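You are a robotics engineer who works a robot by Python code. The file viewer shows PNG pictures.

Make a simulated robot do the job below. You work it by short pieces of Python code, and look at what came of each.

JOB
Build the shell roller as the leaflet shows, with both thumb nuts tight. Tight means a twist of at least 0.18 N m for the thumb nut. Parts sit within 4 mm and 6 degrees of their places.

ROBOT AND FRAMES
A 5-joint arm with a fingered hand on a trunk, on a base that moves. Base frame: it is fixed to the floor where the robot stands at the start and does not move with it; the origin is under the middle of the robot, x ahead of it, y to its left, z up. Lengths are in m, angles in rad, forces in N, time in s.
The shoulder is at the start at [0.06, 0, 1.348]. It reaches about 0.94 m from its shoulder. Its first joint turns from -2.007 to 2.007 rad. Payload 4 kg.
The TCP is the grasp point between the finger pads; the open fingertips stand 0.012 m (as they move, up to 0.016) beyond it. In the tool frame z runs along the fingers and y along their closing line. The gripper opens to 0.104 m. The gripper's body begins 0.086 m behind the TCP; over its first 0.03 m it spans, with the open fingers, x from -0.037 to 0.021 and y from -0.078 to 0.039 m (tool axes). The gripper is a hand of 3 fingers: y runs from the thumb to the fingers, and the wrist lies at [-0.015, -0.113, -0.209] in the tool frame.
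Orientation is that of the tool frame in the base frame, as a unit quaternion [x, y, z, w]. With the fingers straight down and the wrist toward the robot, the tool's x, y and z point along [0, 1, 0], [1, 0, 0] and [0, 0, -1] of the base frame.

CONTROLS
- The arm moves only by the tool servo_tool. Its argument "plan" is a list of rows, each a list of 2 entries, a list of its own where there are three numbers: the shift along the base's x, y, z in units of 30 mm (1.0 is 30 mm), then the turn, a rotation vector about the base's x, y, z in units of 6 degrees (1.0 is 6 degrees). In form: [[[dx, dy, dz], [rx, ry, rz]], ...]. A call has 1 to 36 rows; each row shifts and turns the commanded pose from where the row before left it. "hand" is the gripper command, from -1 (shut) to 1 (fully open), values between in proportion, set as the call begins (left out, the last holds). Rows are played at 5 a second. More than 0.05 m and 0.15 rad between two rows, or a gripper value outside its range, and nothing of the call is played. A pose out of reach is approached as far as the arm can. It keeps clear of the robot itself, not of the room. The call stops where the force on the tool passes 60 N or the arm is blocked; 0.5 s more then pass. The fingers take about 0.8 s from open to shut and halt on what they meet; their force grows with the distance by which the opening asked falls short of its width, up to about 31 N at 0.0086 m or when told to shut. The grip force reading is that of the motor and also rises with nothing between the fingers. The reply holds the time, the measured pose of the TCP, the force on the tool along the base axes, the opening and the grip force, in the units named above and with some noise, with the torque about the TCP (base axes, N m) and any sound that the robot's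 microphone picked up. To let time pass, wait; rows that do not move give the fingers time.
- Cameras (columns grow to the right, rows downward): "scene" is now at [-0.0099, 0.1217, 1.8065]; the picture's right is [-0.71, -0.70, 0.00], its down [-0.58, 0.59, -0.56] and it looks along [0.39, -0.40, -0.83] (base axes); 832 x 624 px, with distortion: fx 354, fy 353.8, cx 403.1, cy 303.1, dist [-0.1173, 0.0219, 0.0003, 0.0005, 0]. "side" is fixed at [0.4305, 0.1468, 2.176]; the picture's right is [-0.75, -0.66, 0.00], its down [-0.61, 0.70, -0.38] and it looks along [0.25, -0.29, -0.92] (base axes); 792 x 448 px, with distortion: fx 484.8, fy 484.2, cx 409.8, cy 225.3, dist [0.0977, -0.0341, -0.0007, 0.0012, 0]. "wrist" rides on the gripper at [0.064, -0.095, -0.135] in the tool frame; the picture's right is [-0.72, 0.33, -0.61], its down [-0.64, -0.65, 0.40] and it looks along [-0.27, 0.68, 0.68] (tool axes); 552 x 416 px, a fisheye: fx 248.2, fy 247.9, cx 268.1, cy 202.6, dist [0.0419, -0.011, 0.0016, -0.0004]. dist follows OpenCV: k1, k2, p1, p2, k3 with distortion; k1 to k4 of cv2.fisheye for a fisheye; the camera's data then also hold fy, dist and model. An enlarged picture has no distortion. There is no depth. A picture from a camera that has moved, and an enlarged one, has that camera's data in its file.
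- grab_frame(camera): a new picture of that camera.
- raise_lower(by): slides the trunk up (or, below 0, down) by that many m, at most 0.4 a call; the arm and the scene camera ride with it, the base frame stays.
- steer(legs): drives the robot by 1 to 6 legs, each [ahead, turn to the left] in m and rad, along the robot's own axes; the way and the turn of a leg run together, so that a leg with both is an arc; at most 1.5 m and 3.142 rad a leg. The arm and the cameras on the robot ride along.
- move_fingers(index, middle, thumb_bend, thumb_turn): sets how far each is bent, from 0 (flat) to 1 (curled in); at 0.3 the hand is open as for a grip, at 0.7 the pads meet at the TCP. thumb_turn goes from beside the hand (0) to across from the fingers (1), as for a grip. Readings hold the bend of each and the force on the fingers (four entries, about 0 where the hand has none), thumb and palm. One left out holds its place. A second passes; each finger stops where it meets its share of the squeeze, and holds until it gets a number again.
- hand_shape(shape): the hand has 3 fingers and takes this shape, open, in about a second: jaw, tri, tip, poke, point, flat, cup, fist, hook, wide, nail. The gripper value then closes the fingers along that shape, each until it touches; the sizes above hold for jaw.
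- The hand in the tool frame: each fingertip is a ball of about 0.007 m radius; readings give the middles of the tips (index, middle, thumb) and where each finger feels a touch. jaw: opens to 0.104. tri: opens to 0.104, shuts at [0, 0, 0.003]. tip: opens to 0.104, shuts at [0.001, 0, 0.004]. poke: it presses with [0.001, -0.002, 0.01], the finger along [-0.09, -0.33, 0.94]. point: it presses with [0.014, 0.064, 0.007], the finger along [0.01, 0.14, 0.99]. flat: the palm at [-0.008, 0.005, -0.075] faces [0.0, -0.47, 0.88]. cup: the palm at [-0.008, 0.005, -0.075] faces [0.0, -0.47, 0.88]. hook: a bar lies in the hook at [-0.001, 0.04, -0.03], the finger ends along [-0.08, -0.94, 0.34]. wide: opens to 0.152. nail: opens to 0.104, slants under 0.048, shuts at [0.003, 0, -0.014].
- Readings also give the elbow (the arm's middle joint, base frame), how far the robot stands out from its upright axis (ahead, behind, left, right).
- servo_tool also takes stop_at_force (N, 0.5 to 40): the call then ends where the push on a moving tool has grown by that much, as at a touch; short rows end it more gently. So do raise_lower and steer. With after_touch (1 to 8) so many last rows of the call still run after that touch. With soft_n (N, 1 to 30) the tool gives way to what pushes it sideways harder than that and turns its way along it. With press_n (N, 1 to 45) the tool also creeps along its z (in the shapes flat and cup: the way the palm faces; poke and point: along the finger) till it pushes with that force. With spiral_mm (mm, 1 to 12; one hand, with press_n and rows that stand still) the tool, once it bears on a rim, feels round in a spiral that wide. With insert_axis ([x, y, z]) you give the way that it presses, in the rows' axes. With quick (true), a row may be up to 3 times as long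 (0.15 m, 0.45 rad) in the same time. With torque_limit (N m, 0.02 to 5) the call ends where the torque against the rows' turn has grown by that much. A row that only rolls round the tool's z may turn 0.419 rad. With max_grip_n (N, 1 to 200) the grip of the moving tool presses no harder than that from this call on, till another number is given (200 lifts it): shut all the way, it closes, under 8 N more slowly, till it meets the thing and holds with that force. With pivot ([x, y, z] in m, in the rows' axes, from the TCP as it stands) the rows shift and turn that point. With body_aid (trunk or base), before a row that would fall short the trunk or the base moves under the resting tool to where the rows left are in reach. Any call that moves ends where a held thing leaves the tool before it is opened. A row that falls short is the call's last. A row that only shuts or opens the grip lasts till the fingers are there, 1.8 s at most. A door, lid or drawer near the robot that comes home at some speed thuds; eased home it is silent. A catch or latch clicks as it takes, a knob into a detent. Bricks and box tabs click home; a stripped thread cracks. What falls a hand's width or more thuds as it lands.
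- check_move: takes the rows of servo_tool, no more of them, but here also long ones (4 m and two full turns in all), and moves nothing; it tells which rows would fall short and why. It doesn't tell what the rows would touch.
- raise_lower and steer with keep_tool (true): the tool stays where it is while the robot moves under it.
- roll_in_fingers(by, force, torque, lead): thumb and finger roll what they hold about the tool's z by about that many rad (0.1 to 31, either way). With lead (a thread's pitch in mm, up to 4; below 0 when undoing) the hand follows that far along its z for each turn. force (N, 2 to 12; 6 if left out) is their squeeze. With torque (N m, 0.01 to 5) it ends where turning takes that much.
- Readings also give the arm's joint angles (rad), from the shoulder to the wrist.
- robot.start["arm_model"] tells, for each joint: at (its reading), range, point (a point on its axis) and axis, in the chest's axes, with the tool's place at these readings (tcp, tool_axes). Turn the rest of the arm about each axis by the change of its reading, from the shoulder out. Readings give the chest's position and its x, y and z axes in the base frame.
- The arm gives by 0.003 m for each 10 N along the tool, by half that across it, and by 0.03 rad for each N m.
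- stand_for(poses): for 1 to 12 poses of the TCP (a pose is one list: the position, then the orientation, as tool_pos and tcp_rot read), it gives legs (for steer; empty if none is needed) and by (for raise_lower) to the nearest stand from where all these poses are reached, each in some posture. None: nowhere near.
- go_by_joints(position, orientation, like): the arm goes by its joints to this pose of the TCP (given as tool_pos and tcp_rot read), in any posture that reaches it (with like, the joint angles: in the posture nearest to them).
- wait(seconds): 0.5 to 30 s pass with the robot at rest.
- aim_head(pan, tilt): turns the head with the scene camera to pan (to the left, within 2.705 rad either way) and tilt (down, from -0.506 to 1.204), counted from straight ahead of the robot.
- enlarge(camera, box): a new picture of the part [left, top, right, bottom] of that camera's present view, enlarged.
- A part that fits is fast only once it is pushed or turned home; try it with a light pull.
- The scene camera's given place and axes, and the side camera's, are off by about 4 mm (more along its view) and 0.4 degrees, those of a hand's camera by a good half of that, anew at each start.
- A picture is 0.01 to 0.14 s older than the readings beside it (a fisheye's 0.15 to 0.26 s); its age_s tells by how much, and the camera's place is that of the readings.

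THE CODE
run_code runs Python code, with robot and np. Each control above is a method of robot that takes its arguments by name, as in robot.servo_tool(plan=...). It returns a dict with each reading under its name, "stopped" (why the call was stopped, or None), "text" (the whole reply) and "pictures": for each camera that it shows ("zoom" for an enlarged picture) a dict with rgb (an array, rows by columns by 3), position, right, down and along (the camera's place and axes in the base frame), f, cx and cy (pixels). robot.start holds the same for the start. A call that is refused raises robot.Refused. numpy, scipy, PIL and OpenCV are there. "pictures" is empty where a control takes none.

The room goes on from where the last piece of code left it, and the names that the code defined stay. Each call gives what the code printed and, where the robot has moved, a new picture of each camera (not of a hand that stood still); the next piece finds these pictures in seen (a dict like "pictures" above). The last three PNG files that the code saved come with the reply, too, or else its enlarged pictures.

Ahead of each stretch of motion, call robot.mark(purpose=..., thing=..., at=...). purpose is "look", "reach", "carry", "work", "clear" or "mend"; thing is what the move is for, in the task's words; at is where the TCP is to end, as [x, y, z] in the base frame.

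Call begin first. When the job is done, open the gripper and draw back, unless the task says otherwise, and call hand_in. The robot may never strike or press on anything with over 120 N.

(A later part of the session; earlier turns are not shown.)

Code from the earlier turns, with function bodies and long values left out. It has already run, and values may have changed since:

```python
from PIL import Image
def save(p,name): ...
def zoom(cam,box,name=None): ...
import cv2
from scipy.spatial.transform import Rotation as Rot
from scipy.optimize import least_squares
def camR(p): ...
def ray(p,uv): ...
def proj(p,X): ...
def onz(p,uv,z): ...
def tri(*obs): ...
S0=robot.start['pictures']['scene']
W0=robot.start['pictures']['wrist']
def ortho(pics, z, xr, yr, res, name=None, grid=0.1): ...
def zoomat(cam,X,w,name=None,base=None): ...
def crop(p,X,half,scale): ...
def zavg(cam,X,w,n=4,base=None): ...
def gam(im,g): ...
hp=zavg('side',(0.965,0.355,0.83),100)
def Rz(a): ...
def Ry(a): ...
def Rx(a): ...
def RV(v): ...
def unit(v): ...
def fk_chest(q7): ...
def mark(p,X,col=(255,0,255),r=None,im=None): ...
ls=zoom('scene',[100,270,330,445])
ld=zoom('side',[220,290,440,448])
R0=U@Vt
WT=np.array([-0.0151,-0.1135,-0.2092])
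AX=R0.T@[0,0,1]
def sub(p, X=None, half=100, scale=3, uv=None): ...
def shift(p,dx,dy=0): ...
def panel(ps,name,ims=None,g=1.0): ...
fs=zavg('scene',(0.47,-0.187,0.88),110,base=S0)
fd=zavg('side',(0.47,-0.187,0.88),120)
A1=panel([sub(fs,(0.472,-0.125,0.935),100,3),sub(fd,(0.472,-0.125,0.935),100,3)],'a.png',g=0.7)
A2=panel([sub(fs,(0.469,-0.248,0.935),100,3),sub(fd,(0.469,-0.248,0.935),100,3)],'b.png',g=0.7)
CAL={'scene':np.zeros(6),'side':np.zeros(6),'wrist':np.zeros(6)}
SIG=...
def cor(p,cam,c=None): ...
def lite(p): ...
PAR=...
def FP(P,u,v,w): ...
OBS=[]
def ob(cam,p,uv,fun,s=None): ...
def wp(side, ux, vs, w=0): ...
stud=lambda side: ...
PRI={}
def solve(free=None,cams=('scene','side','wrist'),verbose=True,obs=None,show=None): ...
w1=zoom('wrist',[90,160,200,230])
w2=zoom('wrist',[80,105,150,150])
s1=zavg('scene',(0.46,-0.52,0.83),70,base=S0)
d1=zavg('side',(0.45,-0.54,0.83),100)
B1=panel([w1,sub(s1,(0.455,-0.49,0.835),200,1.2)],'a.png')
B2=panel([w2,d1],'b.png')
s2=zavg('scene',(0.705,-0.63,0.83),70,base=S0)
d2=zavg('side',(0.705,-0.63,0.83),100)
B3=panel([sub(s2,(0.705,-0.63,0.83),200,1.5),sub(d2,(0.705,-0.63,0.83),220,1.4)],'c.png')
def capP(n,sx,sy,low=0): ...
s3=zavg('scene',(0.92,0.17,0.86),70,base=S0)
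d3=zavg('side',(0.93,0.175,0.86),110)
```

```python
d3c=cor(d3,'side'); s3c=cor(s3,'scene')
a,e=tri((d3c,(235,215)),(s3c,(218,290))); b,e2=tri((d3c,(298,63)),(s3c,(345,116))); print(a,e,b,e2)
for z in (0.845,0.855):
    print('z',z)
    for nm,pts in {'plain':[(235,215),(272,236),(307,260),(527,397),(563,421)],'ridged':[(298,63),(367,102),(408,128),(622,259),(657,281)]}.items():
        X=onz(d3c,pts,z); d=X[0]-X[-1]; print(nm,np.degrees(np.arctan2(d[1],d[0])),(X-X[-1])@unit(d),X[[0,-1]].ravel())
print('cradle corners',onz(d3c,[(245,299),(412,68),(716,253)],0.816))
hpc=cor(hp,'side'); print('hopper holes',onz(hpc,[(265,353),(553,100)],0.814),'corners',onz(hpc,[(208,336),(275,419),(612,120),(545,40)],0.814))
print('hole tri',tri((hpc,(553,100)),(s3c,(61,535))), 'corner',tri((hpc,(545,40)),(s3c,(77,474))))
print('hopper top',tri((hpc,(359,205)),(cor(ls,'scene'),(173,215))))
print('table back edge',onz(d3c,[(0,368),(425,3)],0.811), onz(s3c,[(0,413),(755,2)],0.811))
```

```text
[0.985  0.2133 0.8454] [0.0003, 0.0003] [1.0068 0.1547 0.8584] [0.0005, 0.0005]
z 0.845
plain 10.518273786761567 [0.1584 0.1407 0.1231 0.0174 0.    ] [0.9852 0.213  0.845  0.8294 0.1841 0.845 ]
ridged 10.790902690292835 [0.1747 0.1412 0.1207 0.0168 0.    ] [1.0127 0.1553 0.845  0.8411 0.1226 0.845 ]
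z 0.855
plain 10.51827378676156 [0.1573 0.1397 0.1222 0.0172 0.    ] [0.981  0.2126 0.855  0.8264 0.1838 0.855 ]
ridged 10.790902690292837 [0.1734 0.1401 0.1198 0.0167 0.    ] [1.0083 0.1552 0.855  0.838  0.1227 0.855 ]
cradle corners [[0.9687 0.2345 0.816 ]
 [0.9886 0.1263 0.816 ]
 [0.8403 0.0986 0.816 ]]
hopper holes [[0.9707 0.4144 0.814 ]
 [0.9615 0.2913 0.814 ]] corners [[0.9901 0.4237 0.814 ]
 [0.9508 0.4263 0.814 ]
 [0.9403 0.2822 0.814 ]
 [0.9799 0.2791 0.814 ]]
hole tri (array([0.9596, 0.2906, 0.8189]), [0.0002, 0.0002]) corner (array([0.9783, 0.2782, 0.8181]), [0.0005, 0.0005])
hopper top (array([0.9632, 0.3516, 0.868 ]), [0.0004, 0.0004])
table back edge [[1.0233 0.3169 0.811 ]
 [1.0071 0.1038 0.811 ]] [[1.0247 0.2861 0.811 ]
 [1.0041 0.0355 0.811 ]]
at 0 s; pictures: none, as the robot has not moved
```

```python
src='''
L1=np.hypot(0.0374,0.3394); L2=np.hypot(0.0375,0.3546); O1=np.arctan2(0.0374,0.3394); O2=np.arctan2(-0.0375,0.3546)
VT=-R0@WT   # wrist->tcp in the roll frame
class ST: pass
def upd(r):
    ST.r=r; ST.P=np.array(r['tool_pos']); ST.R=Rot.from_quat(r['tcp_rot']).as_matrix()
    ST.b=np.array(r['robot x, y, heading']); ST.c=np.array(r['chest position']); A=np.array(r['chest axes'])
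    ST.h=np.arctan2(A[0][1]-A[1][0],A[0][0]+A[1][1]); ST.S=ST.c+Rz(ST.h)@[0.06,0,-0.0019]; ST.q=np.array(r['joint angles'])
    return r
def wrap(a): return (a+np.pi)%(2*np.pi)-np.pi
def pose5(P,al,ro,S=None):
    S=ST.S if S is None else S
    M=Ry(al)@Rz(ro); v=M@VT; d=np.array(P)-S
    psi=np.arctan2(d[1],d[0])-np.arcsin(v[1]/np.hypot(d[0],d[1]))
    return Rz(psi)@M@R0
def dec5(P,R,S=None):
    S=ST.S if S is None else S
    W=np.array(P)+R@WT; psi=np.arctan2(W[1]-S[1],W[0]-S[0]); a=Rz(-psi)@R@AX
    al=np.arctan2(a[0],a[2])%(2*np.pi); M=Ry(-al)@Rz(-psi)@R@R0.T
    return psi,al,np.arctan2(M[1,0]-M[0,1],M[0,0]+M[1,1]),np.arcsin(a[1])
def ik(P,R,S=None,h=None):
    S=ST.S if S is None else S; h=ST.h if h is None else h
    psi,al,ro,err=dec5(P,R,S); W=np.array(P)+R@WT; d=W-S; r=np.hypot(d[0],d[1]); D=np.linalg.norm(d)
    c=(D*D-L1*L1-L2*L2)/(2*L1*L2); e=np.arccos(np.clip(c,-1,1))
    th=np.arctan2(r,d[2])-np.arctan2(L2*np.sin(e),L1+L2*np.cos(e))
    q2=th-O1; q4=e+O1-O2
    E=S+Rz(psi)@np.array([L1*np.sin(th),0,L1*np.cos(th)])
    return np.array([wrap(h-psi),q2,q4,al-q2-q4,ro]),E,W,D,err
def seg(a,b,n=30): return np.linspace(a,b,n)
def quad(a,b,c,d,n=40): return np.concatenate([seg(p,q,n) for p,q in zip(seg(a,d,n),seg(b,c,n))])
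def cyl(x,y,r,z0,z1,n=24): return np.array([[x+r*np.cos(t),y+r*np.sin(t),z] for t in np.linspace(0,2*np.pi,n,endpoint=False) for z in np.linspace(z0,z1,5)])
def hand_caps(half):
    return {'wrist':(WT,WT+0.001*AX,0.055),'neck':(WT,WT+0.11*AX,0.04),'palm':(WT+0.11*AX,[-0.005,0.018,-0.07],0.028),
     'thumbb':([0.002,-0.03,-0.085],[0.002,-0.035-0.25*half,-0.045],0.018),'thumb':([0.002,-0.035-0.25*half,-0.045],[0,-half,0.006],0.009),
     'f1':([0.012,0.03,-0.065],[0.01,0.025+0.62*half,-0.035],0.011),'f2':([-0.015,0.03,-0.065],[-0.014,0.025+0.62*half,-0.035],0.011),
     'f1t':([0.01,0.025+0.62*half,-0.035],[0.006,half,0.006],0.009),'f2t':([-0.014,0.025+0.62*half,-0.035],[-0.011,half,0.006],0.009),
     'cam':([0.068,-0.105,-0.145],[0.068,-0.105,-0.146],0.028),'camarm':([0.068,-0.105,-0.145],WT+0.07*AX,0.012)}
def dseg(X,a,b):
    a=np.array(a,float);b=np.array(b,float);d=b-a;t=np.clip((X-a)@d/(d@d),0,1)
    return np.linalg.norm(X-a-t[:,None]*d,axis=1).min()
def clear(P,R,S=None,h=None,half=0.045,skip=(),extra={}):
    S=ST.S if S is None else S
    q,E,W,D,err=ik(P,R,S,h)
    C={k:(P+R@np.array(a),P+R@np.array(b),r) for k,(a,b,r) in {**hand_caps(half),**extra}.items()}
    C['fore']=(E,W,0.05); C['upper']=(S,E,0.07)
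    out=[]
    for o,X in OB.items():
        if o in skip: continue
        out.append(min((round(dseg(X,a,b)-r,3),o,k) for k,(a,b,r) in C.items()))
    out.append(min((round(min(a[2],b[2])-r-0.811,3),'table',k) for k,(a,b,r) in C.items()))
    return [(float(a),b,c) for a,b,c in sorted(out)]
def path(wps,start=None,vmax=0.04,wmax=0.13,rnd=0.05,S=None,n=None,ease=True):
    # wps: list of (P,al,ro); returns list of poses (P,R)
    if start is None: start=(ST.cP,)+dec5(ST.cP,ST.cR,S)[1:3]
    K=np.array([np.r_[w[0],w[1],w[2]] for w in [start]+list(wps)],float)
    wt=np.array([1,1,1,0.25,0.25]); ln=np.linalg.norm(np.diff(K,axis=0)*wt,axis=1)
    pts=[K[0]]
    for i in range(1,len(K)-1):
        r=rnd[i-1] if hasattr(rnd,'__len__') else rnd
        fa=min(r/max(ln[i-1],1e-9),0.5 if i>1 else 0.8); fb=min(r/max(ln[i],1e-9),0.5 if i<len(K)-2 else 0.8)
        a=K[i]+(K[i-1]-K[i])*fa; b=K[i]+(K[i+1]-K[i])*fb
        pts+=list(np.linspace(pts[-1],a,15)[1:]); pts+=[(1-t)**2*a+2*t*(1-t)*K[i]+t*t*b for t in np.linspace(0,1,15)[1:]]
    pts+=list(np.linspace(pts[-1],K[-1],15)[1:]); pts=np.array(pts)
    Rs=[pose5(p[:3],p[3],p[4],S) for p in pts]
    c=[max(np.linalg.norm(pts[i+1,:3]-pts[i,:3])/vmax,Rot.from_matrix(Rs[i+1]@Rs[i].T).magnitude()/wmax,1e-9) for i in range(len(pts)-1)]
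    s=np.r_[0,np.cumsum(c)]
    if n is None: n=int(np.ceil(s[-1]))+(3 if ease and s[-1]>1.5 else 0)
    w=np.ones(n)
    if ease and n>=5: w[0]=0.35;w[1]=0.75;w[-1]=0.25;w[-2]=0.6;w[-3]=min(w[-3],0.9)
    t=np.cumsum(w)/w.sum()*s[-1]
    X=np.array([np.interp(t,s,pts[:,j]) for j in range(5)]).T
    return [(x[:3],pose5(x[:3],x[3],x[4],S)) for x in X]
def rows(poses,P=None,R=None):
    P=ST.cP if P is None else P; R=ST.cR if R is None else R; out=[]
    for p,r in poses:
        out.append([((p-P)/0.03).round(5).tolist(),(Rot.from_matrix(r@R.T).as_rotvec()/np.radians(6)).round(5).tolist()]); P,R=p,r
    return out
def review(poses,S=None,h=None,k=3,**kw):
    best={}
    for i,(p,r) in enumerate(poses):
        for d,o,c in clear(p,r,S,h,**kw):
            if o not in best or d<best[o][0]: best[o]=(d,o,c,i)
    Q=np.array([np.r_[ik(p,r,S,h)[0],ik(p,r,S,h)[3]] for p,r in poses])
    print(len(poses),'rows; clear',sorted(best.values())[:k]); print(' q min',Q.min(0).round(2),'max',Q.max(0).round(2))
def show(r):
    e=Rot.from_matrix(ST.R@ST.cR.T).as_rotvec()
    print('t',r.get('t'),'stop',r['stopped'],'P',ST.P,'dP mm',((ST.P-ST.cP)*1000).round(1),'dR deg',np.degrees(e).round(2),'F',r['wrist_force'],'T',r['torque'],'w',r['gripper_width'],'gf',r['gripper_force'],'ff',r['finger forces'])
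    ex={k:v for k,v in r.items() if k not in robot.start and k not in ('text',)}
    if ex: print(ex)
def sync(): ST.cP=ST.P.copy(); ST.cR=ST.R.copy()
def go(poses,**kw):
    for i in range(0,len(poses),36):
        ps=poses[i:i+36]
        r=upd(robot.servo_tool(plan=rows(ps),**kw)); ST.cP,ST.cR=ps[-1][0].copy(),ps[-1][1].copy(); show(r)
        if r['stopped']: sync(); break
    return r
def hv(width): return float(np.clip(width/0.104*2-1,-1,1))
'''
exec(src); open('/workdir/lib.py','w').write(src)
upd(robot.start); sync(); print(ik(ST.P,ST.R),ST.q)
A_=np.array
OB={'leaflet':quad(A_([0.488,0.002,0.82]),A_([0.57,0.414,0.82]),A_([0.717,0.386,1.085]),A_([0.636,-0.027,1.085])),
 'wall':quad(A_([1.045,0.6,0.81]),A_([0.968,-0.6,0.81]),A_([0.968,-0.6,1.3]),A_([1.045,0.6,1.3]),70),
 'rods':np.r_[seg([0.727,-0.485,0.81],[0.727,-0.485,1.054]),seg([0.610,-0.473,0.81],[0.610,-0.473,1.054])],
 'snack':quad(A_([0.752,-0.585,0.815]),A_([0.72,-1.0,0.815]),A_([0.869,-1.014,1.08]),A_([0.903,-0.598,1.08])),
 'handle':np.r_[seg([0.645,-0.738,0.81],[0.645,-0.738,0.9]),seg([0.645,-0.738,0.9],[0.635,-0.834,0.9]),seg([0.635,-0.834,0.81],[0.635,-0.834,0.9])],
 'pots':np.r_[cyl(0.63,-0.325,0.06,0.81,0.865),cyl(0.55,-0.625,0.06,0.81,0.865),cyl(0.53,-0.94,0.06,0.81,0.865),cyl(0.395,-0.935,0.06,0.81,0.865)],
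 'plunger':cyl(0.583,-0.772,0.02,0.81,0.88),'crankh':cyl(0.463,-0.519,0.008,0.81,0.87),
 'frame':np.concatenate([quad(FP(PAR,-0.055,v,-0.105),FP(PAR,0.055,v,-0.105),FP(PAR,0.04,v,0),FP(PAR,-0.04,v,0),16) for v in (-0.068,-0.055,0.055,0.068)]+[seg(FP(PAR,0,v,0),FP(PAR,0,v,0.03),6) for v in (-0.0614,0.0614)])}
from scipy.optimize import brentq
def rollergrip(C,az,side,phi,S,dz=0.0):
    # C roller centre, az azimuth of the long shaft, side=+1 fingers on the left of it, phi lean toward the long shaft, dz: TCP short of the centre
    u=np.array([np.cos(az),np.sin(az),0]); l=np.array([-np.sin(az),np.cos(az),0])*side; dn=np.array([0,0,-1.])
    def mk(t):
        y=np.cos(t)*l+np.sin(t)*dn; z0=np.cos(t)*dn-np.sin(t)*l; z=np.cos(phi)*z0+np.sin(phi)*u
        R=np.c_[np.cross(y,z),y,z]; return C-dz*z+0.0025*R[:,0],R
    t=brentq(lambda t:dec5(*mk(t),S)[3],-0.3,1.4); return mk(t)+(np.degrees(t),)
CP=A_([0.897,0.197,0.85]); CR=A_([0.907,0.135,0.85])
for b in [(0.23,0.16,-70),(0.24,0.19,-70)]:
  h=np.radians(b[2]); S=A_([b[0]+0.06*np.cos(h),b[1]+0.06*np.sin(h),1.348])
  for nm,C,side,u in (('plain',CP,1,0.0216),('ridged',CR,-1,-0.0216)):
    for phi in (10,20):
        for w,(c,az) in {'pick':(C,np.radians(10.6)),'put':(FP(PAR,u,0,-0.0166),PAR['fa']-np.pi/2)}.items():
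            P,R,t=rollergrip(c,az,side,np.radians(phi),S,0.004); q,E,W,D,err=ik(P,R,S,h)
            print(b,nm,phi,w,'tilt %.0f'%t,q.round(2),'D %.3f'%D,clear(P,R,S,h,half=0.04)[:3])
```

```text
(array([ 1.1627,  1.0357,  2.5437, -1.5816,  0.0452]), array([ 0.1827, -0.2854,  1.4889]), array([ 0.1366, -0.1786,  1.1518]), np.float64(0.27635658463010904), np.float64(-0.00395508654334468)) [ 1.168  1.045  0.     2.539  0.    -1.588  0.044]
(0.23, 0.16, -70) plain 10 pick tilt 37 [-1.42  1.62  0.67  0.71 -1.66] D 0.680 [(0.003, 'table', 'f1t'), (0.059, 'leaflet', 'fore'), (0.1, 'wall', 'wrist')]
(0.23, 0.16, -70) plain 10 put tilt 29 [-0.4   0.99  2.09 -0.14 -0.88] D 0.412 [(0.034, 'frame', 'thumbb'), (0.067, 'table', 'f1t'), (0.097, 'pots', 'f2')]
(0.23, 0.16, -70) plain 20 pick tilt 38 [-1.43  1.5   0.97  0.4  -1.77] D 0.649 [(0.001, 'table', 'f1t'), (0.052, 'leaflet', 'fore'), (0.107, 'wall', 'thumb')]
(0.23, 0.16, -70) plain 20 put tilt 22 [-0.4   1.01  2.23 -0.49 -0.96] D 0.374 [(0.024, 'frame', 'thumbb'), (0.07, 'table', 'f1t'), (0.101, 'pots', 'f2t')]
(0.23, 0.16, -70) ridged 10 pick tilt 36 [-1.21  1.56  0.81  0.63  1.48] D 0.667 [(0.004, 'table', 'f2t'), (0.036, 'wall', 'cam'), (0.079, 'leaflet', 'fore')]
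(0.23, 0.16, -70) ridged 10 put tilt 43 [-0.19  1.02  2.32 -0.36  2.25] D 0.346 [(0.036, 'frame', 'palm'), (0.06, 'table', 'f2t'), (0.153, 'pots', 'thumb')]
(0.23, 0.16, -70) ridged 20 pick tilt 36 [-1.21  1.48  1.05  0.33  1.58] D 0.638 [(0.003, 'table', 'f2t'), (0.063, 'wall', 'cam'), (0.068, 'leaflet', 'fore')]
(0.23, 0.16, -70) ridged 20 put tilt 50 [-0.2   1.1   2.39 -0.68  2.4 ] D 0.326 [(0.027, 'frame', 'palm'), (0.056, 'table', 'f2t'), (0.157, 'pots', 'thumb')]
(0.24, 0.19, -70) plain 10 pick tilt 38 [-1.38  1.55  0.82  0.63 -1.7 ] D 0.666 [(0.003, 'table', 'f1t'), (0.069, 'leaflet', 'fore'), (0.1, 'wall', 'wrist')]
(0.24, 0.19, -70) plain 10 put tilt 30 [-0.33  1.    2.03 -0.08 -0.95] D 0.429 [(0.034, 'frame', 'thumbb'), (0.066, 'table', 'f1t'), (0.097, 'pots', 'f2')]
(0.24, 0.19, -70) plain 20 pick tilt 39 [-1.38  1.46  1.07  0.34 -1.81] D 0.635 [(0.001, 'table', 'f1t'), (0.056, 'leaflet', 'fore'), (0.107, 'wall', 'thumb')]
(0.24, 0.19, -70) plain 20 put tilt 24 [-0.34  1.01  2.17 -0.4  -1.03] D 0.392 [(0.024, 'frame', 'thumbb'), (0.069, 'table', 'f1t'), (0.101, 'pots', 'f2t')]
(0.24, 0.19, -70) ridged 10 pick tilt 35 [-1.16  1.53  0.89  0.58  1.43] D 0.659 [(0.004, 'table', 'f2t'), (0.036, 'wall', 'cam'), (0.085, 'leaflet', 'fore')]
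(0.24, 0.19, -70) ridged 10 put tilt 42 [-0.12  1.01  2.26 -0.29  2.18] D 0.364 [(0.036, 'frame', 'palm'), (0.06, 'table', 'f2t'), (0.152, 'pots', 'thumb')]
(0.24, 0.19, -70) ridged 20 pick tilt 35 [-1.16  1.45  1.11  0.3   1.53] D 0.629 [(0.003, 'table', 'f2t'), (0.064, 'wall', 'cam'), (0.071, 'leaflet', 'fore')]
(0.24, 0.19, -70) ridged 20 put tilt 48 [-0.13  1.07  2.33 -0.58  2.32] D 0.343 [(0.027, 'frame', 'palm'), (0.057, 'table', 'f2t'), (0.156, 'pots', 'thumb')]
at 0 s; pictures: none, as the robot has not moved
```

```python
robot.mark(purpose='reach',thing='plain roller',at=[0.897,0.197,0.853])
ps=path([(A_([0.205,-0.315,1.15]),np.pi,-0.9)])
review(ps); print(robot.check_move(plan=rows(ps))['text'])
r=go(ps,hand=hv(0.06)); print(r['text'])
```

```text
15 rows; clear [(0.181, 'table', 'thumb', 0), (0.224, 'frame', 'thumb', 0), (0.285, 'crankh', 'f1t', 0)]
 q min [ 1.09  0.32  2.2  -1.52 -0.9   0.25] max [1.16 0.99 2.61 0.6  0.02 0.38]
would fall short: row 2, 3, 4, 5, 6, 7, 8, 9, 10, 11, 12, 13, 14 (row 2: joint 3 at its end (1 is at the shoulder); short by 0.008 m and 0.07 rad; another posture of the arm reaches the last pose; with body_aid the robot looks for a place from which the rows are in reach)
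fingertips at the last pose, as now bent (base frame): [[0.249, -0.317, 1.111], [0.246, -0.334, 1.11], [0.157, -0.306, 1.183]]
t 1.6 stop None P [ 0.2289 -0.3543  1.0255] dP mm [  23.9  -39.3 -124.5] dR deg [-40.92 -51.62 -50.74] F [0.4, 0.1, 0.4] T [0.01, 0.01, -0.02] w 0.0583 gf 0.1 ff [0.0, 0.1, 0.0, 0.0, 0.1, 0.0]
{'out of reach, approached as far as the arm can': 'row 2 (row 2: joint 3 at its end (1 is at the shoulder); short by 0.008 m and 0.087 rad)', "joints allow a turn about the tool's z of": [0.0, 0.0]}
t: 1.6
tool_pos: [0.2289, -0.3543, 1.0255]
tcp_rot: [0.954, 0.192, 0.05, 0.223]
wrist_force: [0.4, 0.1, 0.4]
torque: [0.01, 0.01, -0.02]
gripper_width: 0.0583
gripper_force: 0.1
shape: jaw
bend: [0.47, 0.48, 0.48, 1.0]
finger forces: [0.0, 0.1, 0.0, 0.0, 0.1, 0.0]
fingertips: [[0.0055, 0.0371, 0.0049], [-0.0113, 0.0359, 0.0029], [-0.0009, -0.0386, 0.0032]]
joint angles: [1.166, 0.998, 0.0, 2.555, 0.0, -1.52, 0.012]
elbow: [0.1802, -0.282, 1.5001]
out of reach, approached as far as the arm can: row 2 (row 2: joint 3 at its end (1 is at the shoulder); short by 0.008 m and 0.087 rad)
joints allow a turn about the tool's z of: [0.0, 0.0]
trunk travel left (down, up): [-0.861, 0.129]
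robot x, y, heading: [-0.0009, -0.0013, 0.002]
stands out: [0.286, 0.286, 0.326, 0.408]
chest position: [-0.0006, -0.0, 1.3499]
chest axes: [[1.0, 0.0, -0.0001], [0.0, 1.0, 0.0002], [0.0001, -0.0002, 1.0]]
head pan, tilt: [-0.794, 0.979]
at 2 s; pictures: scene, wrist, side
```

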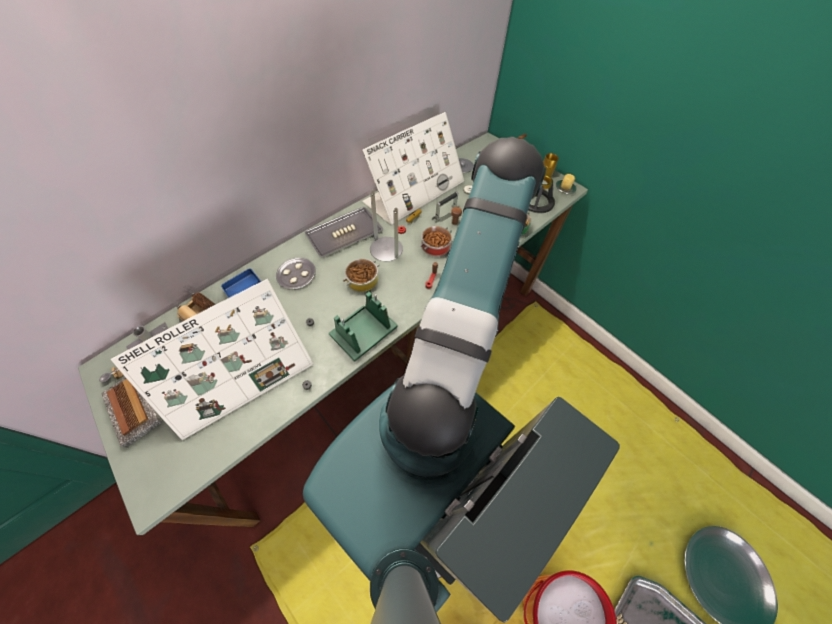

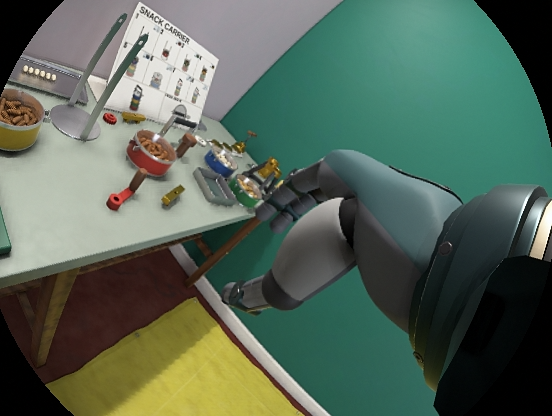

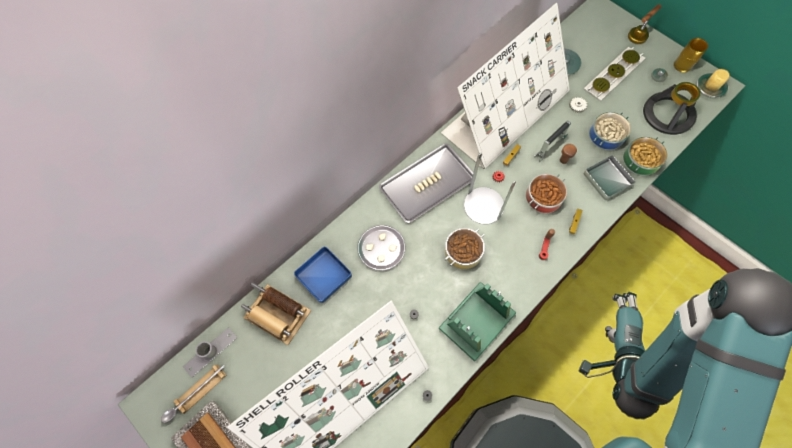

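```python
def go(poses,check=True,**kw):
    for i in range(0,len(poses),36):
        ps=poses[i:i+36]
        if check:
            t=robot.check_move(plan=rows(ps))['text']
            if 'short' in t.split('\n')[0] and 'would fall short' in t: raise RuntimeError(t)
        r=upd(robot.servo_tool(plan=rows(ps),**kw)); ST.cP,ST.cR=ps[-1][0].copy(),ps[-1][1].copy(); show(r)
        if r['stopped'] or any('out of reach' in k for k in r): sync(); break
    return r
sync()
a0=dec5(ST.P,ST.R)
ps=path([(A_([0.245,-0.39,1.075]),a0[1]+0.35,-0.3),(A_([0.215,-0.34,1.15]),np.pi,-0.9)],rnd=0.08)
review(ps); print(robot.check_move(plan=rows(ps))['text'])
r=go(ps)
```

```text
15 rows; clear [(0.185, 'table', 'thumb', 0), (0.227, 'frame', 'thumb', 0), (0.279, 'crankh', 'f1t', 2)]
 q min [ 1.09  0.38  2.11 -1.44 -0.9   0.27] max [ 1.16  0.94  2.56  0.64 -0.01  0.41]
every row is in reach
fingertips at the last pose, as now bent (base frame): [[0.243, -0.34, 1.124], [0.24, -0.356, 1.125], [0.184, -0.335, 1.17]]
t 5.0 stop None P [ 0.2158 -0.3407  1.1491] dP mm [ 0.8 -0.7 -0.9] dR deg [-0.15 -0.04 -0.12] F [-0.1, -0.1, 0.2] T [-0.03, 0.01, -0.01] w 0.0586 gf 0.0 ff [0.0, 0.0, 0.0, 0.0, 0.0, 0.0]
{"joints allow a turn about the tool's z of": [0.0, 0.0]}
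at 5 s; pictures: scene, wrist, side
```

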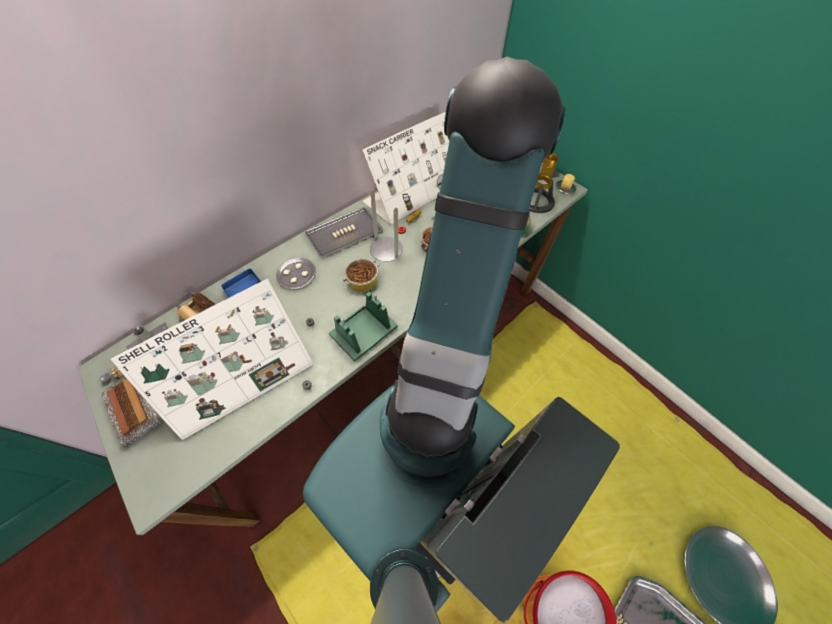

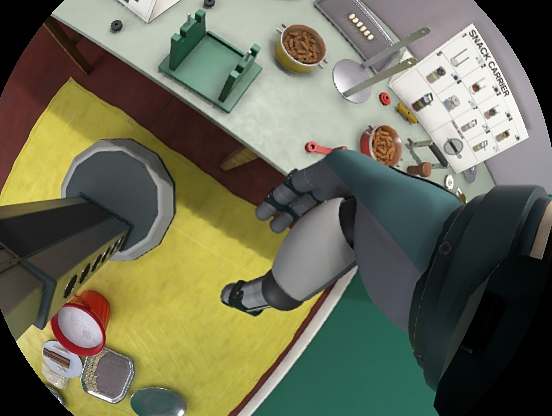

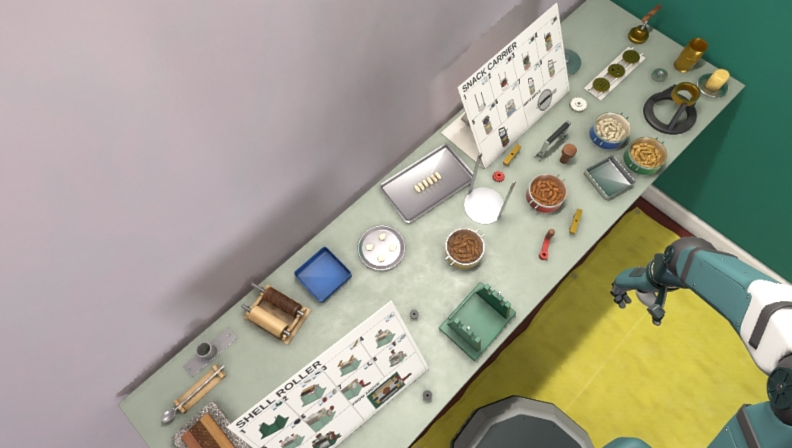

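```python
def zw(X,w,cam='wrist',n=2):
    base=robot.grab_frame(camera=cam)['pictures'][cam]
    u,v=proj(cor(base,cam),X); H,W=base['rgb'].shape[:2]
    h=w if cam=='wrist' else w*H/W
    l=min(max(0,u-w/2),W-w); t=min(max(0,v-h/2),H-h)
    ps=[zoom(cam,[int(round(l)),int(round(t)),int(round(l+w)),int(round(t+h))]) for i in range(n)]
    p=dict(ps[0]); p['rgb']=np.mean([q['rgb'] for q in ps],axis=0).round().astype(np.uint8); return p
def N(n): return np.array([PAR[n+'.x'],PAR[n+'.y'],PAR[n+'.z']])
def framepts():
    return np.array([wp(s,u,v)(PAR) for s in (1,-1) for u in ('+Xo','-Xo') for v in (1,-1)]+[stud(1)(PAR),stud(-1)(PAR)])
def dots(p,cam,X,col=(255,0,255)):
    im=p['rgb'].copy(); q=cor(p,cam)
    for x in np.atleast_2d(X):
        u,v=proj(q,x)
        if abs(u)<5000 and abs(v)<5000: cv2.circle(im,(int(round(u*16)),int(round(v*16))),20,col,-1,cv2.LINE_AA,4)
    return im
a=zw(FP(PAR,0,0.0614,0.01),70); b=zw(FP(PAR,0,-0.0614,0.01),70)
C1=panel([a,b],'a.png',[dots(a,'wrist',framepts()),dots(b,'wrist',framepts())],g=0.8)
a=zw((0.705,-0.63,0.83),55); b=zw(N('ck'),55)
X=[N('rg'),N('ck'),capP('cap2',0,0)(PAR),N('nut1'),N('nut2')]
C2=panel([a,b],'b.png',[dots(a,'wrist',X),dots(b,'wrist',X)],g=0.8)
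print({k:v for k,v in a.items() if k!='rgb'})
W1=robot.grab_frame(camera='wrist')['pictures']['wrist']
for W,r in ((W0,robot.start),(W1,ST.r)):
    R=Rot.from_quat(r['tcp_rot']).as_matrix(); print(R.T@(W['position']-r['tool_pos']),(camR(W)@R).ravel())
```

```text
{'position': array([ 0.233 , -0.2785,  1.3145]), 'right': array([ 0.4771, -0.8272,  0.2968]), 'down': array([-0.8746, -0.48  ,  0.0682]), 'along': array([ 0.086 , -0.2921, -0.9525]), 'f': 1561.4, 'cx': -715.6, 'cy': 1015.0, 'age_s': 0.205}
[ 0.063  -0.0955 -0.1351] [-0.7196  0.3258 -0.6133 -0.6406 -0.6523  0.4051 -0.268   0.6844  0.6781]
[ 0.064  -0.0956 -0.1352] [-0.7199  0.3249 -0.6134 -0.6404 -0.6517  0.4064 -0.2677  0.6854  0.6772]
at 5 s; pictures: a.png, b.png
```

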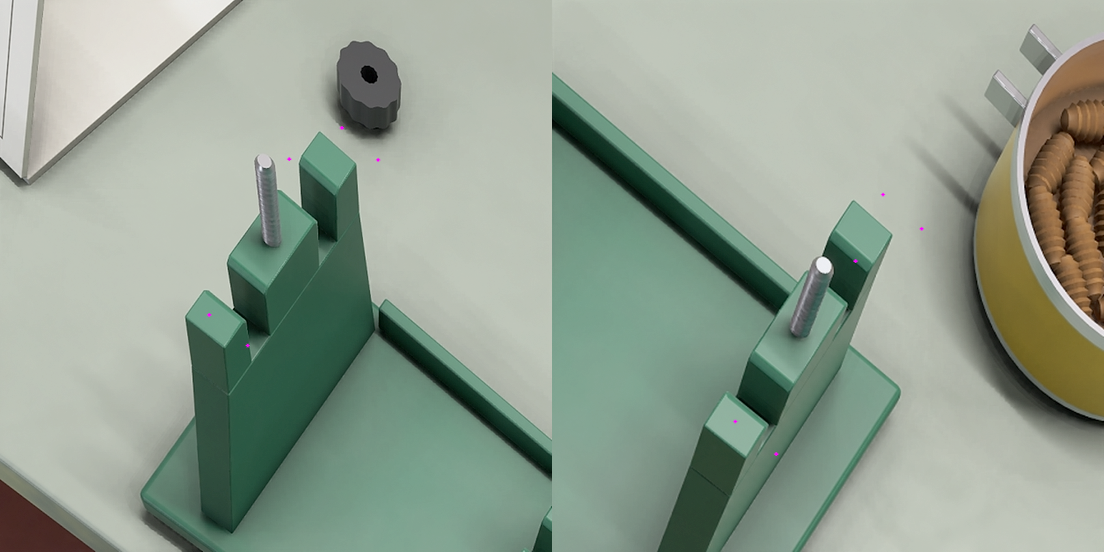

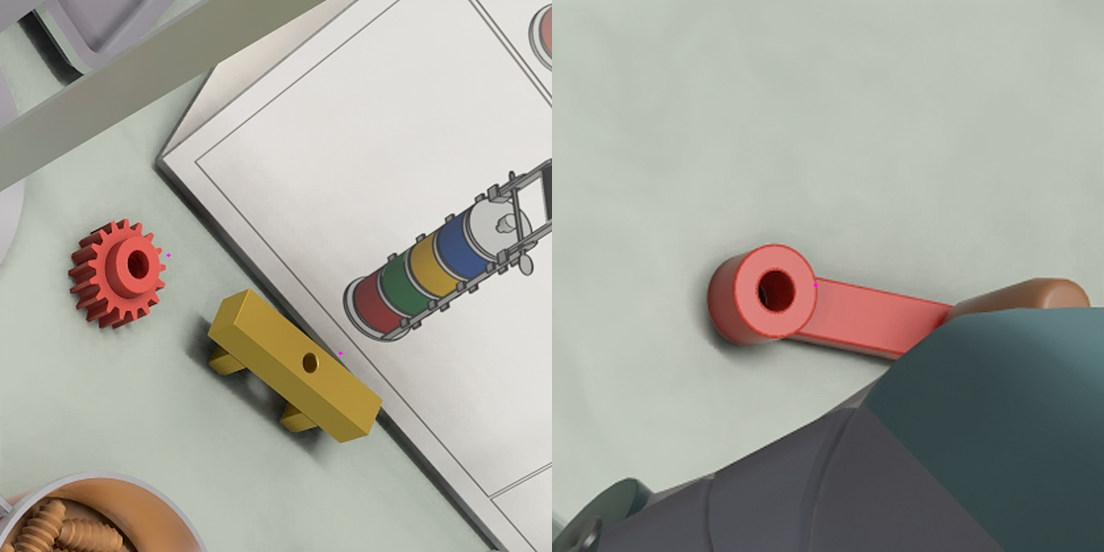

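```python
r=upd(robot.wait(seconds=0.5)); show(r); print(r['joint angles'],r['pictures'].keys())
a=zw(FP(PAR,0,0.0614,0.01),70); b=zw(FP(PAR,0,-0.0614,0.01),70)
C1=panel([a,b],'a.png',[dots(a,'wrist',framepts()),dots(b,'wrist',framepts())],g=0.8)
print({k:v for k,v in a.items() if k!='rgb'})
a=zw((0.705,-0.63,0.83),55); b=zw(N('ck'),55)
C2=panel([a,b],'b.png',[dots(a,'wrist',X),dots(b,'wrist',X)],g=0.8)
```

```text
t 5.5 stop None P [ 0.2159 -0.341   1.1488] dP mm [ 0.9 -1.  -1.2] dR deg [-0.15 -0.04 -0.12] F [-0.7, 0.2, 0.3] T [0.01, 0.0, 0.02] w 0.0586 gf 0.0 ff [0.1, 0.0, 0.0, 0.0, 0.0, 0.0]
{'mean force': [0.0, 0.11, 0.28]}
[1.094, 0.401, 0.0, 2.107, 0.0, 0.632, -0.899] dict_keys([])
{'position': array([ 0.2332, -0.2788,  1.3142]), 'right': array([ 0.4762, -0.8278,  0.2967]), 'down': array([-0.8752, -0.479 ,  0.0683]), 'along': array([ 0.0856, -0.2922, -0.9525]), 'f': 1043.4, 'cx': 685.3, 'cy': 1167.2, 'age_s': 0.217}
at 6 s; pictures: scene, wrist, side, a.png, b.png
```

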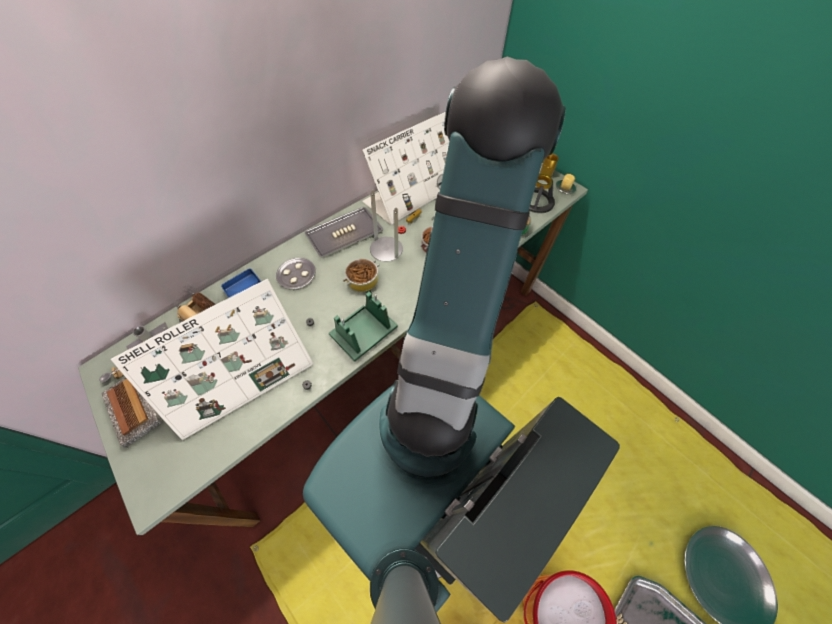

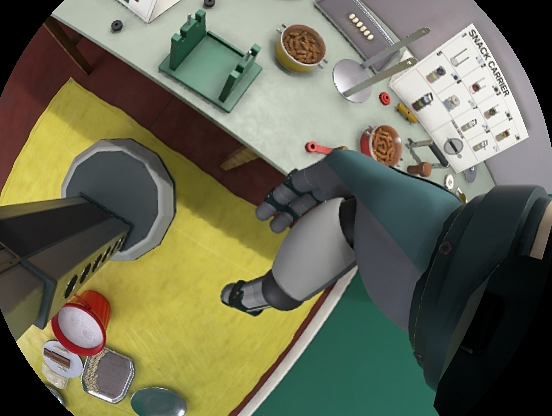

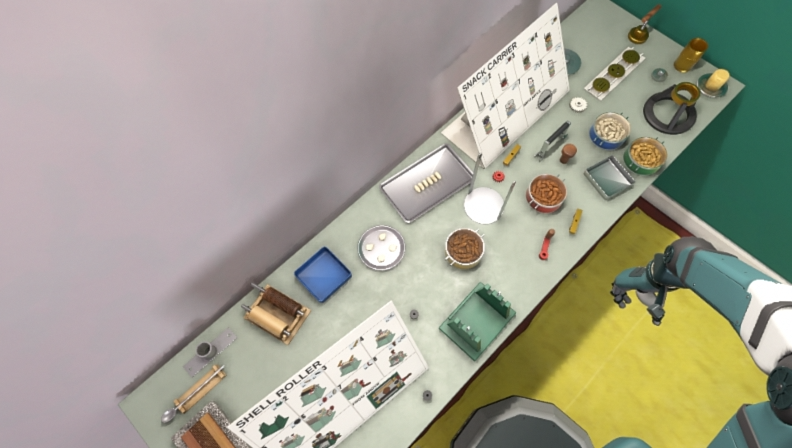

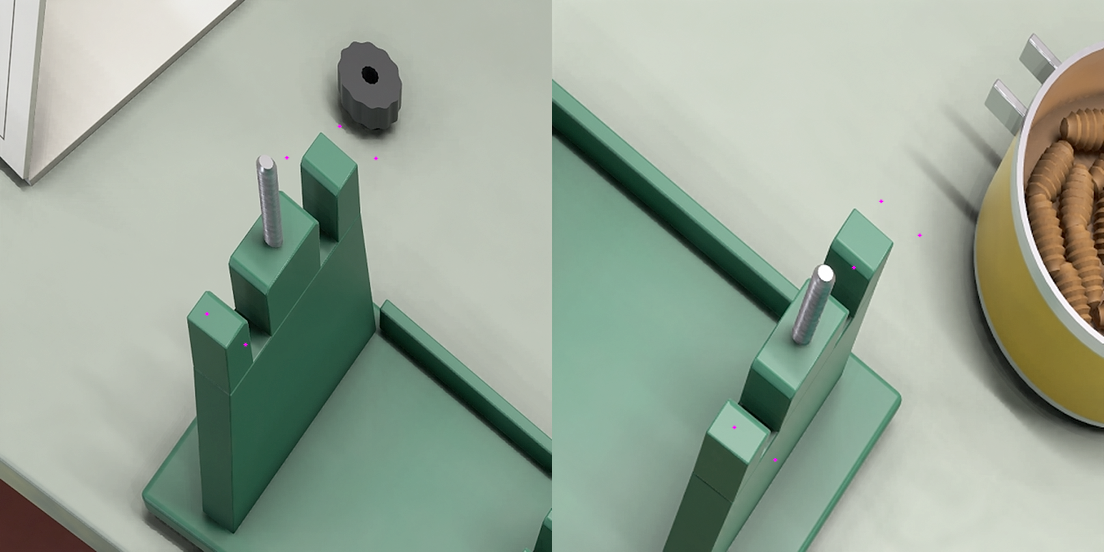

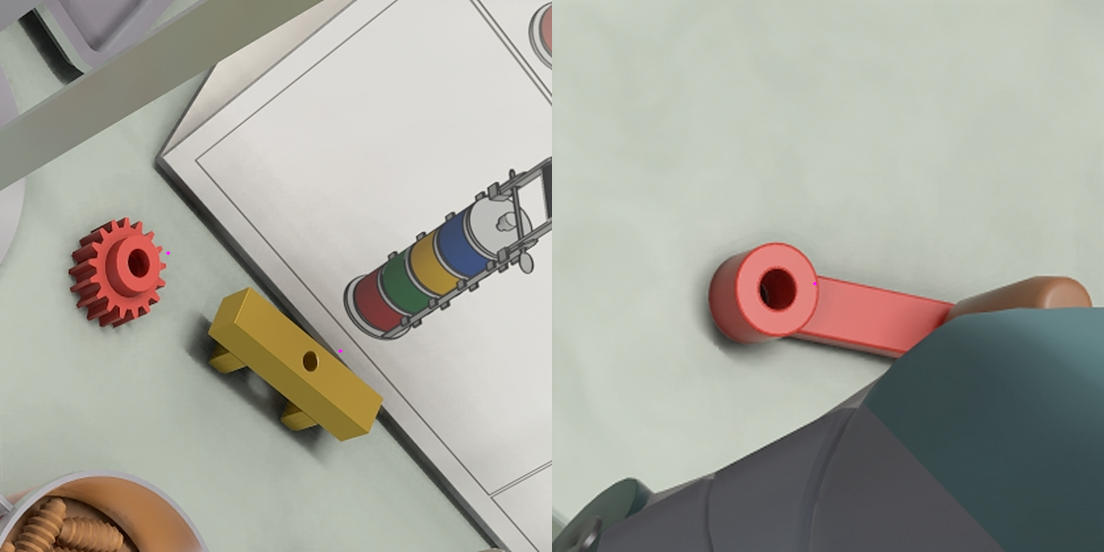

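```python
for p,side,L in [(C1[0],1,{('+Xo',1,0):(321,132),('+Xo',-1,0):(357,164),('-Xo',1,0):(187,321),('-Xo',-1,0):(226,352),'s':(267,162)}),
                 (C1[1],-1,{('+Xo',1,0):(855,208),('+Xo',-1,0):(894,241),('-Xo',1,0):(707,432),('-Xo',-1,0):(748,467),'s':(825,273)})]:
    for k,uv in L.items(): ob('wrist',p,uv,stud(side) if k=='s' else wp(side,*k),2)
ob('wrist',C1[0],(370,75),'nut1',2); ob('wrist',C2[0],(138,263),'rg',2); ob('wrist',C2[1],(777,290),'ck',2)
for k,uv in {(0,0,0):(310,361),(1,1,0):(248,288),(-1,1,0):(224,334),(1,-1,0):(382,398),(-1,-1,0):(368,436)}.items(): ob('wrist',C2[0],uv,capP('cap2',*k),2)
solve()
tips=np.array(ST.r['fingertips'])@ST.R.T+ST.P
hz=zw(ST.P,70,'side'); wz=zw(ST.P,150)
panel([hz,wz],'a.png',[mark(cor(hz,'side'),tips,r=0.007),mark(cor(wz,'wrist'),tips,r=0.007)],g=0.7);
```

```text
rms 1.29 worst [(133, 'wrist', [224.0, 334.0], np.float64(6.8)), (78, 'wrist', [443.0, 271.0], np.float64(5.0)), (63, 'wrist', [412.0, 322.0], np.float64(4.4)), (62, 'wrist', [379.0, 311.0], np.float64(3.7))]
fx=0.4633(1.1) fy=-0.1821(1.7) fz=0.9305(2.1) fa=-0.0378(1.7) Ys=0.0610(0.3) T=0.0067(0.1) Xo=0.0397(0.2) Xa=0.0290(0.2) Xb=0.0141(0.1) Hs=0.0299(0.4) Dp=0.0215(0.4) Xc=0.0272(0.2) Xd=0.0158(0.2) cap1.x=0.4251(1.2) cap1.y=-0.6054(2.6) cap1.a=0.3136(5.4) cap2.x=0.7033(1.9) cap2.y=-0.6673(2.9) cap2.a=0.0708(3.2) Lc=0.0397(0.2) Wc=0.0078(0.1) Tc=0.0118(0.3) rg.x=0.6909(1.9) rg.y=-0.5843(2.6) rg.z=0.8325(2.5) ck.x=0.4347(1.2) ck.y=-0.4581(2.2) ck.z=0.8346(2.5) ckh.x=0.4577(1.2) ckh.y=-0.5130(2.3) ckh.z=0.8735(2.3) lTL.x=0.7124(2.6) lTL.y=0.3844(3.1) lTL.z=1.0852(3.0) lTR.x=0.6307(2.0) lTR.y=-0.0255(2.1) lTR.z=1.0852(3.0) lBR.x=0.4837(2.0) lBR.y=0.0039(2.1) lBR.z=0.8269(5.2) nut2.x=0.4427(1.7) nut2.y=0.0574(2.1) nut2.z=0.8340(3.0) nut1.x=0.6069(1.9) nut1.y=-0.0790(2.0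) nut1.z=0.8340(3.0)
scene [ 0.2099  2.7798  0.7708 -2.5262  0.6057  1.2919]
side [ 2.484   2.5535 -1.439  -1.7297  2.5301  5.2123]
wrist [ 1.4481 -0.1788 -5.0028  0.1094  4.9388 -3.842 ]
at 6 s; pictures: a.png
```

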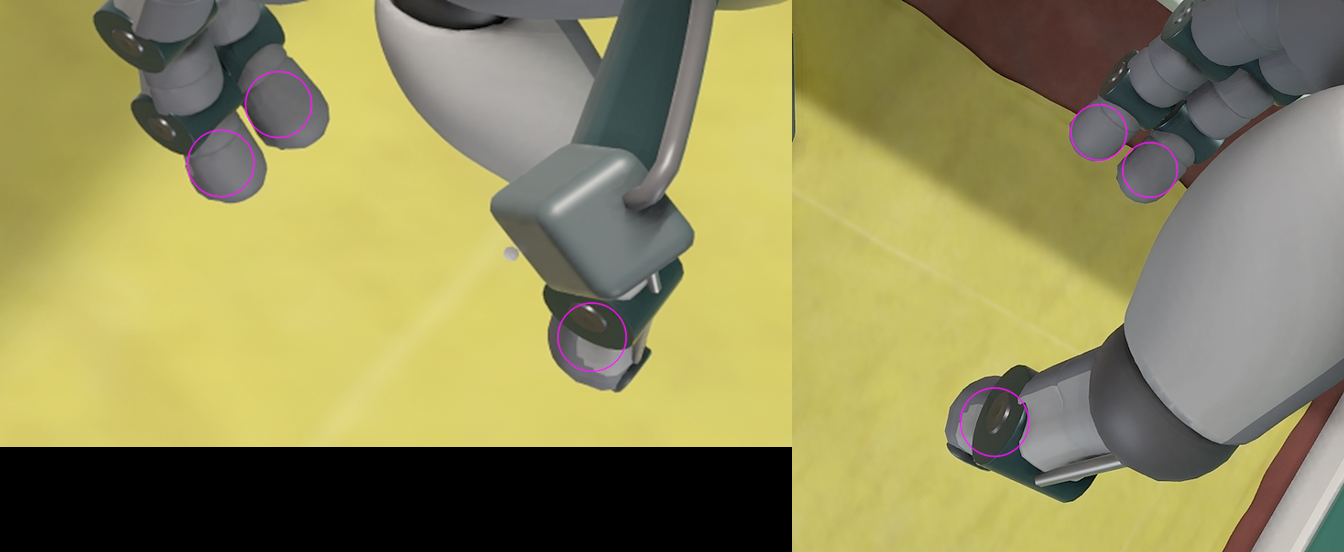

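```python
for i in sorted([133,78,62,63],reverse=True): OBS.pop(i)
def drive(legs,**kw):
    r=upd(robot.steer(legs=legs,**kw)); sync(); show(r); print('base',ST.b,'chest',ST.c,'head %.2f deg'%np.degrees(ST.h),'S',ST.S,'q',ST.q); return r
t=np.radians(46); L=0.30*(t/2)/np.sin(t/2)
r=drive([[0,np.radians(36.9)+t/2],[L,-t]])
print(r['text'][-600:])
```

```text
t 11.2 stop None P [ 0.5266 -0.1127  1.1469] dP mm [0. 0. 0.] dR deg [0. 0. 0.] F [0.4, 0.0, 0.3] T [-0.01, 0.0, 0.03] w 0.0586 gf 0.1 ff [0.1, 0.0, 0.0, 0.1, 0.1, 0.0]
base [0.2427 0.1765 0.217 ] chest [0.249  0.1749 1.348 ] head 12.52 deg S [0.3076 0.1879 1.3461] q [ 1.103  0.4    0.     2.108  0.     0.635 -0.913]
ipper_width: 0.0586
gripper_force: 0.1
shape: jaw
bend: [0.47, 0.48, 0.48, 1.0]
finger forces: [0.1, 0.0, 0.0, 0.1, 0.1, 0.0]
fingertips: [[0.0055, 0.0371, 0.0049], [-0.0108, 0.0369, 0.0026], [-0.0009, -0.0386, 0.0032]]
joint angles: [1.103, 0.4, 0.0, 2.108, 0.0, 0.635, -0.913]
elbow: [0.4053, 0.0586, 1.645]
trunk travel left (down, up): [-0.861, 0.129]
robot x, y, heading: [0.2427, 0.1765, 0.217]
stands out: [0.304, 0.286, 0.326, 0.422]
chest position: [0.249, 0.1749, 1.348]
chest axes: [[0.9762, 0.2167, -0.005], [-0.2167, 0.9762, 0.0009], [0.005, 0.0002, 1.0]]
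head pan, tilt: [-0.794, 0.979]
at 11 s; pictures: scene, wrist, side
```

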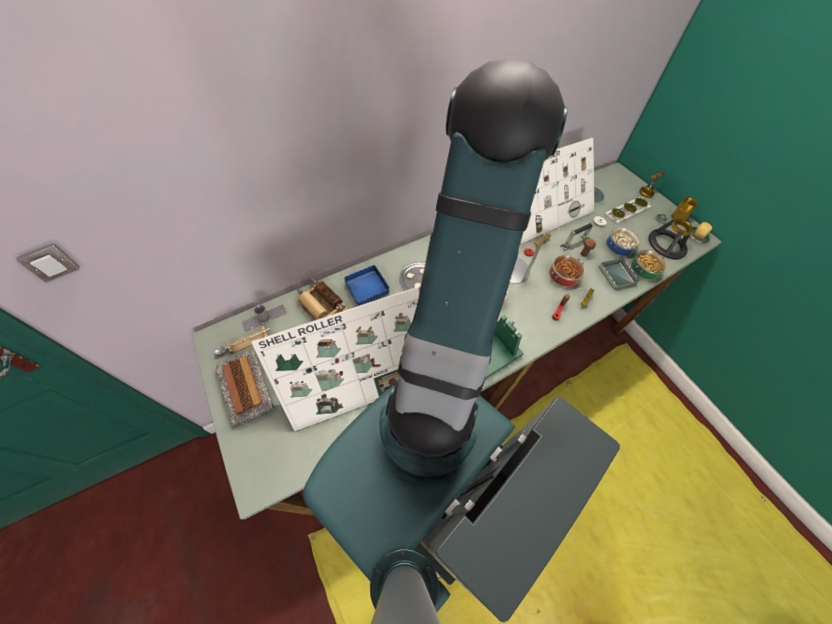

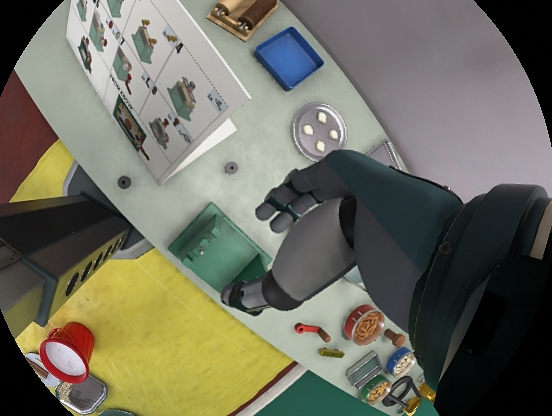

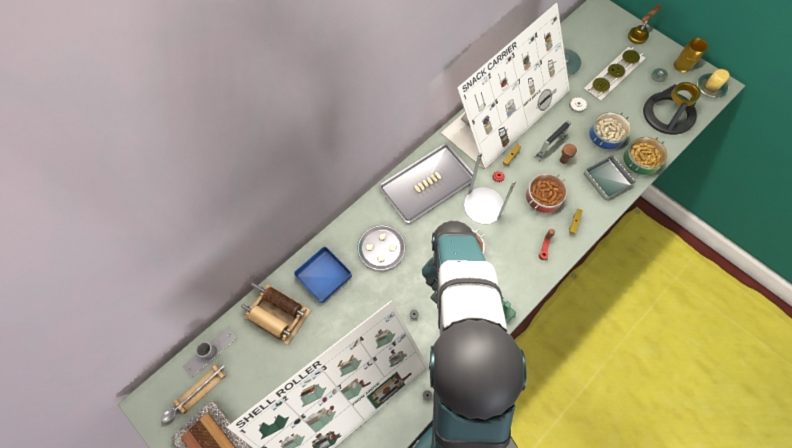

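```python
a=zw(FP(PAR,0,0.0614,0.01),70); b=zw((N('nut1')+N('nut2'))/2,130)
X=[N('rg'),N('ck'),capP('cap2',0,0)(PAR),N('nut1'),N('nut2'),N('lBR'),N('lTR'),N('lTL'),capP('cap1',0,0)(PAR)]
C3=panel([a,b],'a.png',[dots(a,'wrist',framepts()),dots(b,'wrist',X)],g=0.8)
s4=zw((0.91,0.165,0.85),70,'scene'); save(s4,'b.png')
s5=zw((0.57,-0.56,0.83),120,'scene'); Image.fromarray(dots(s5,'scene',X)).save('c.png')
```

```text
at 11 s; pictures: a.png, b.png, c.png
```

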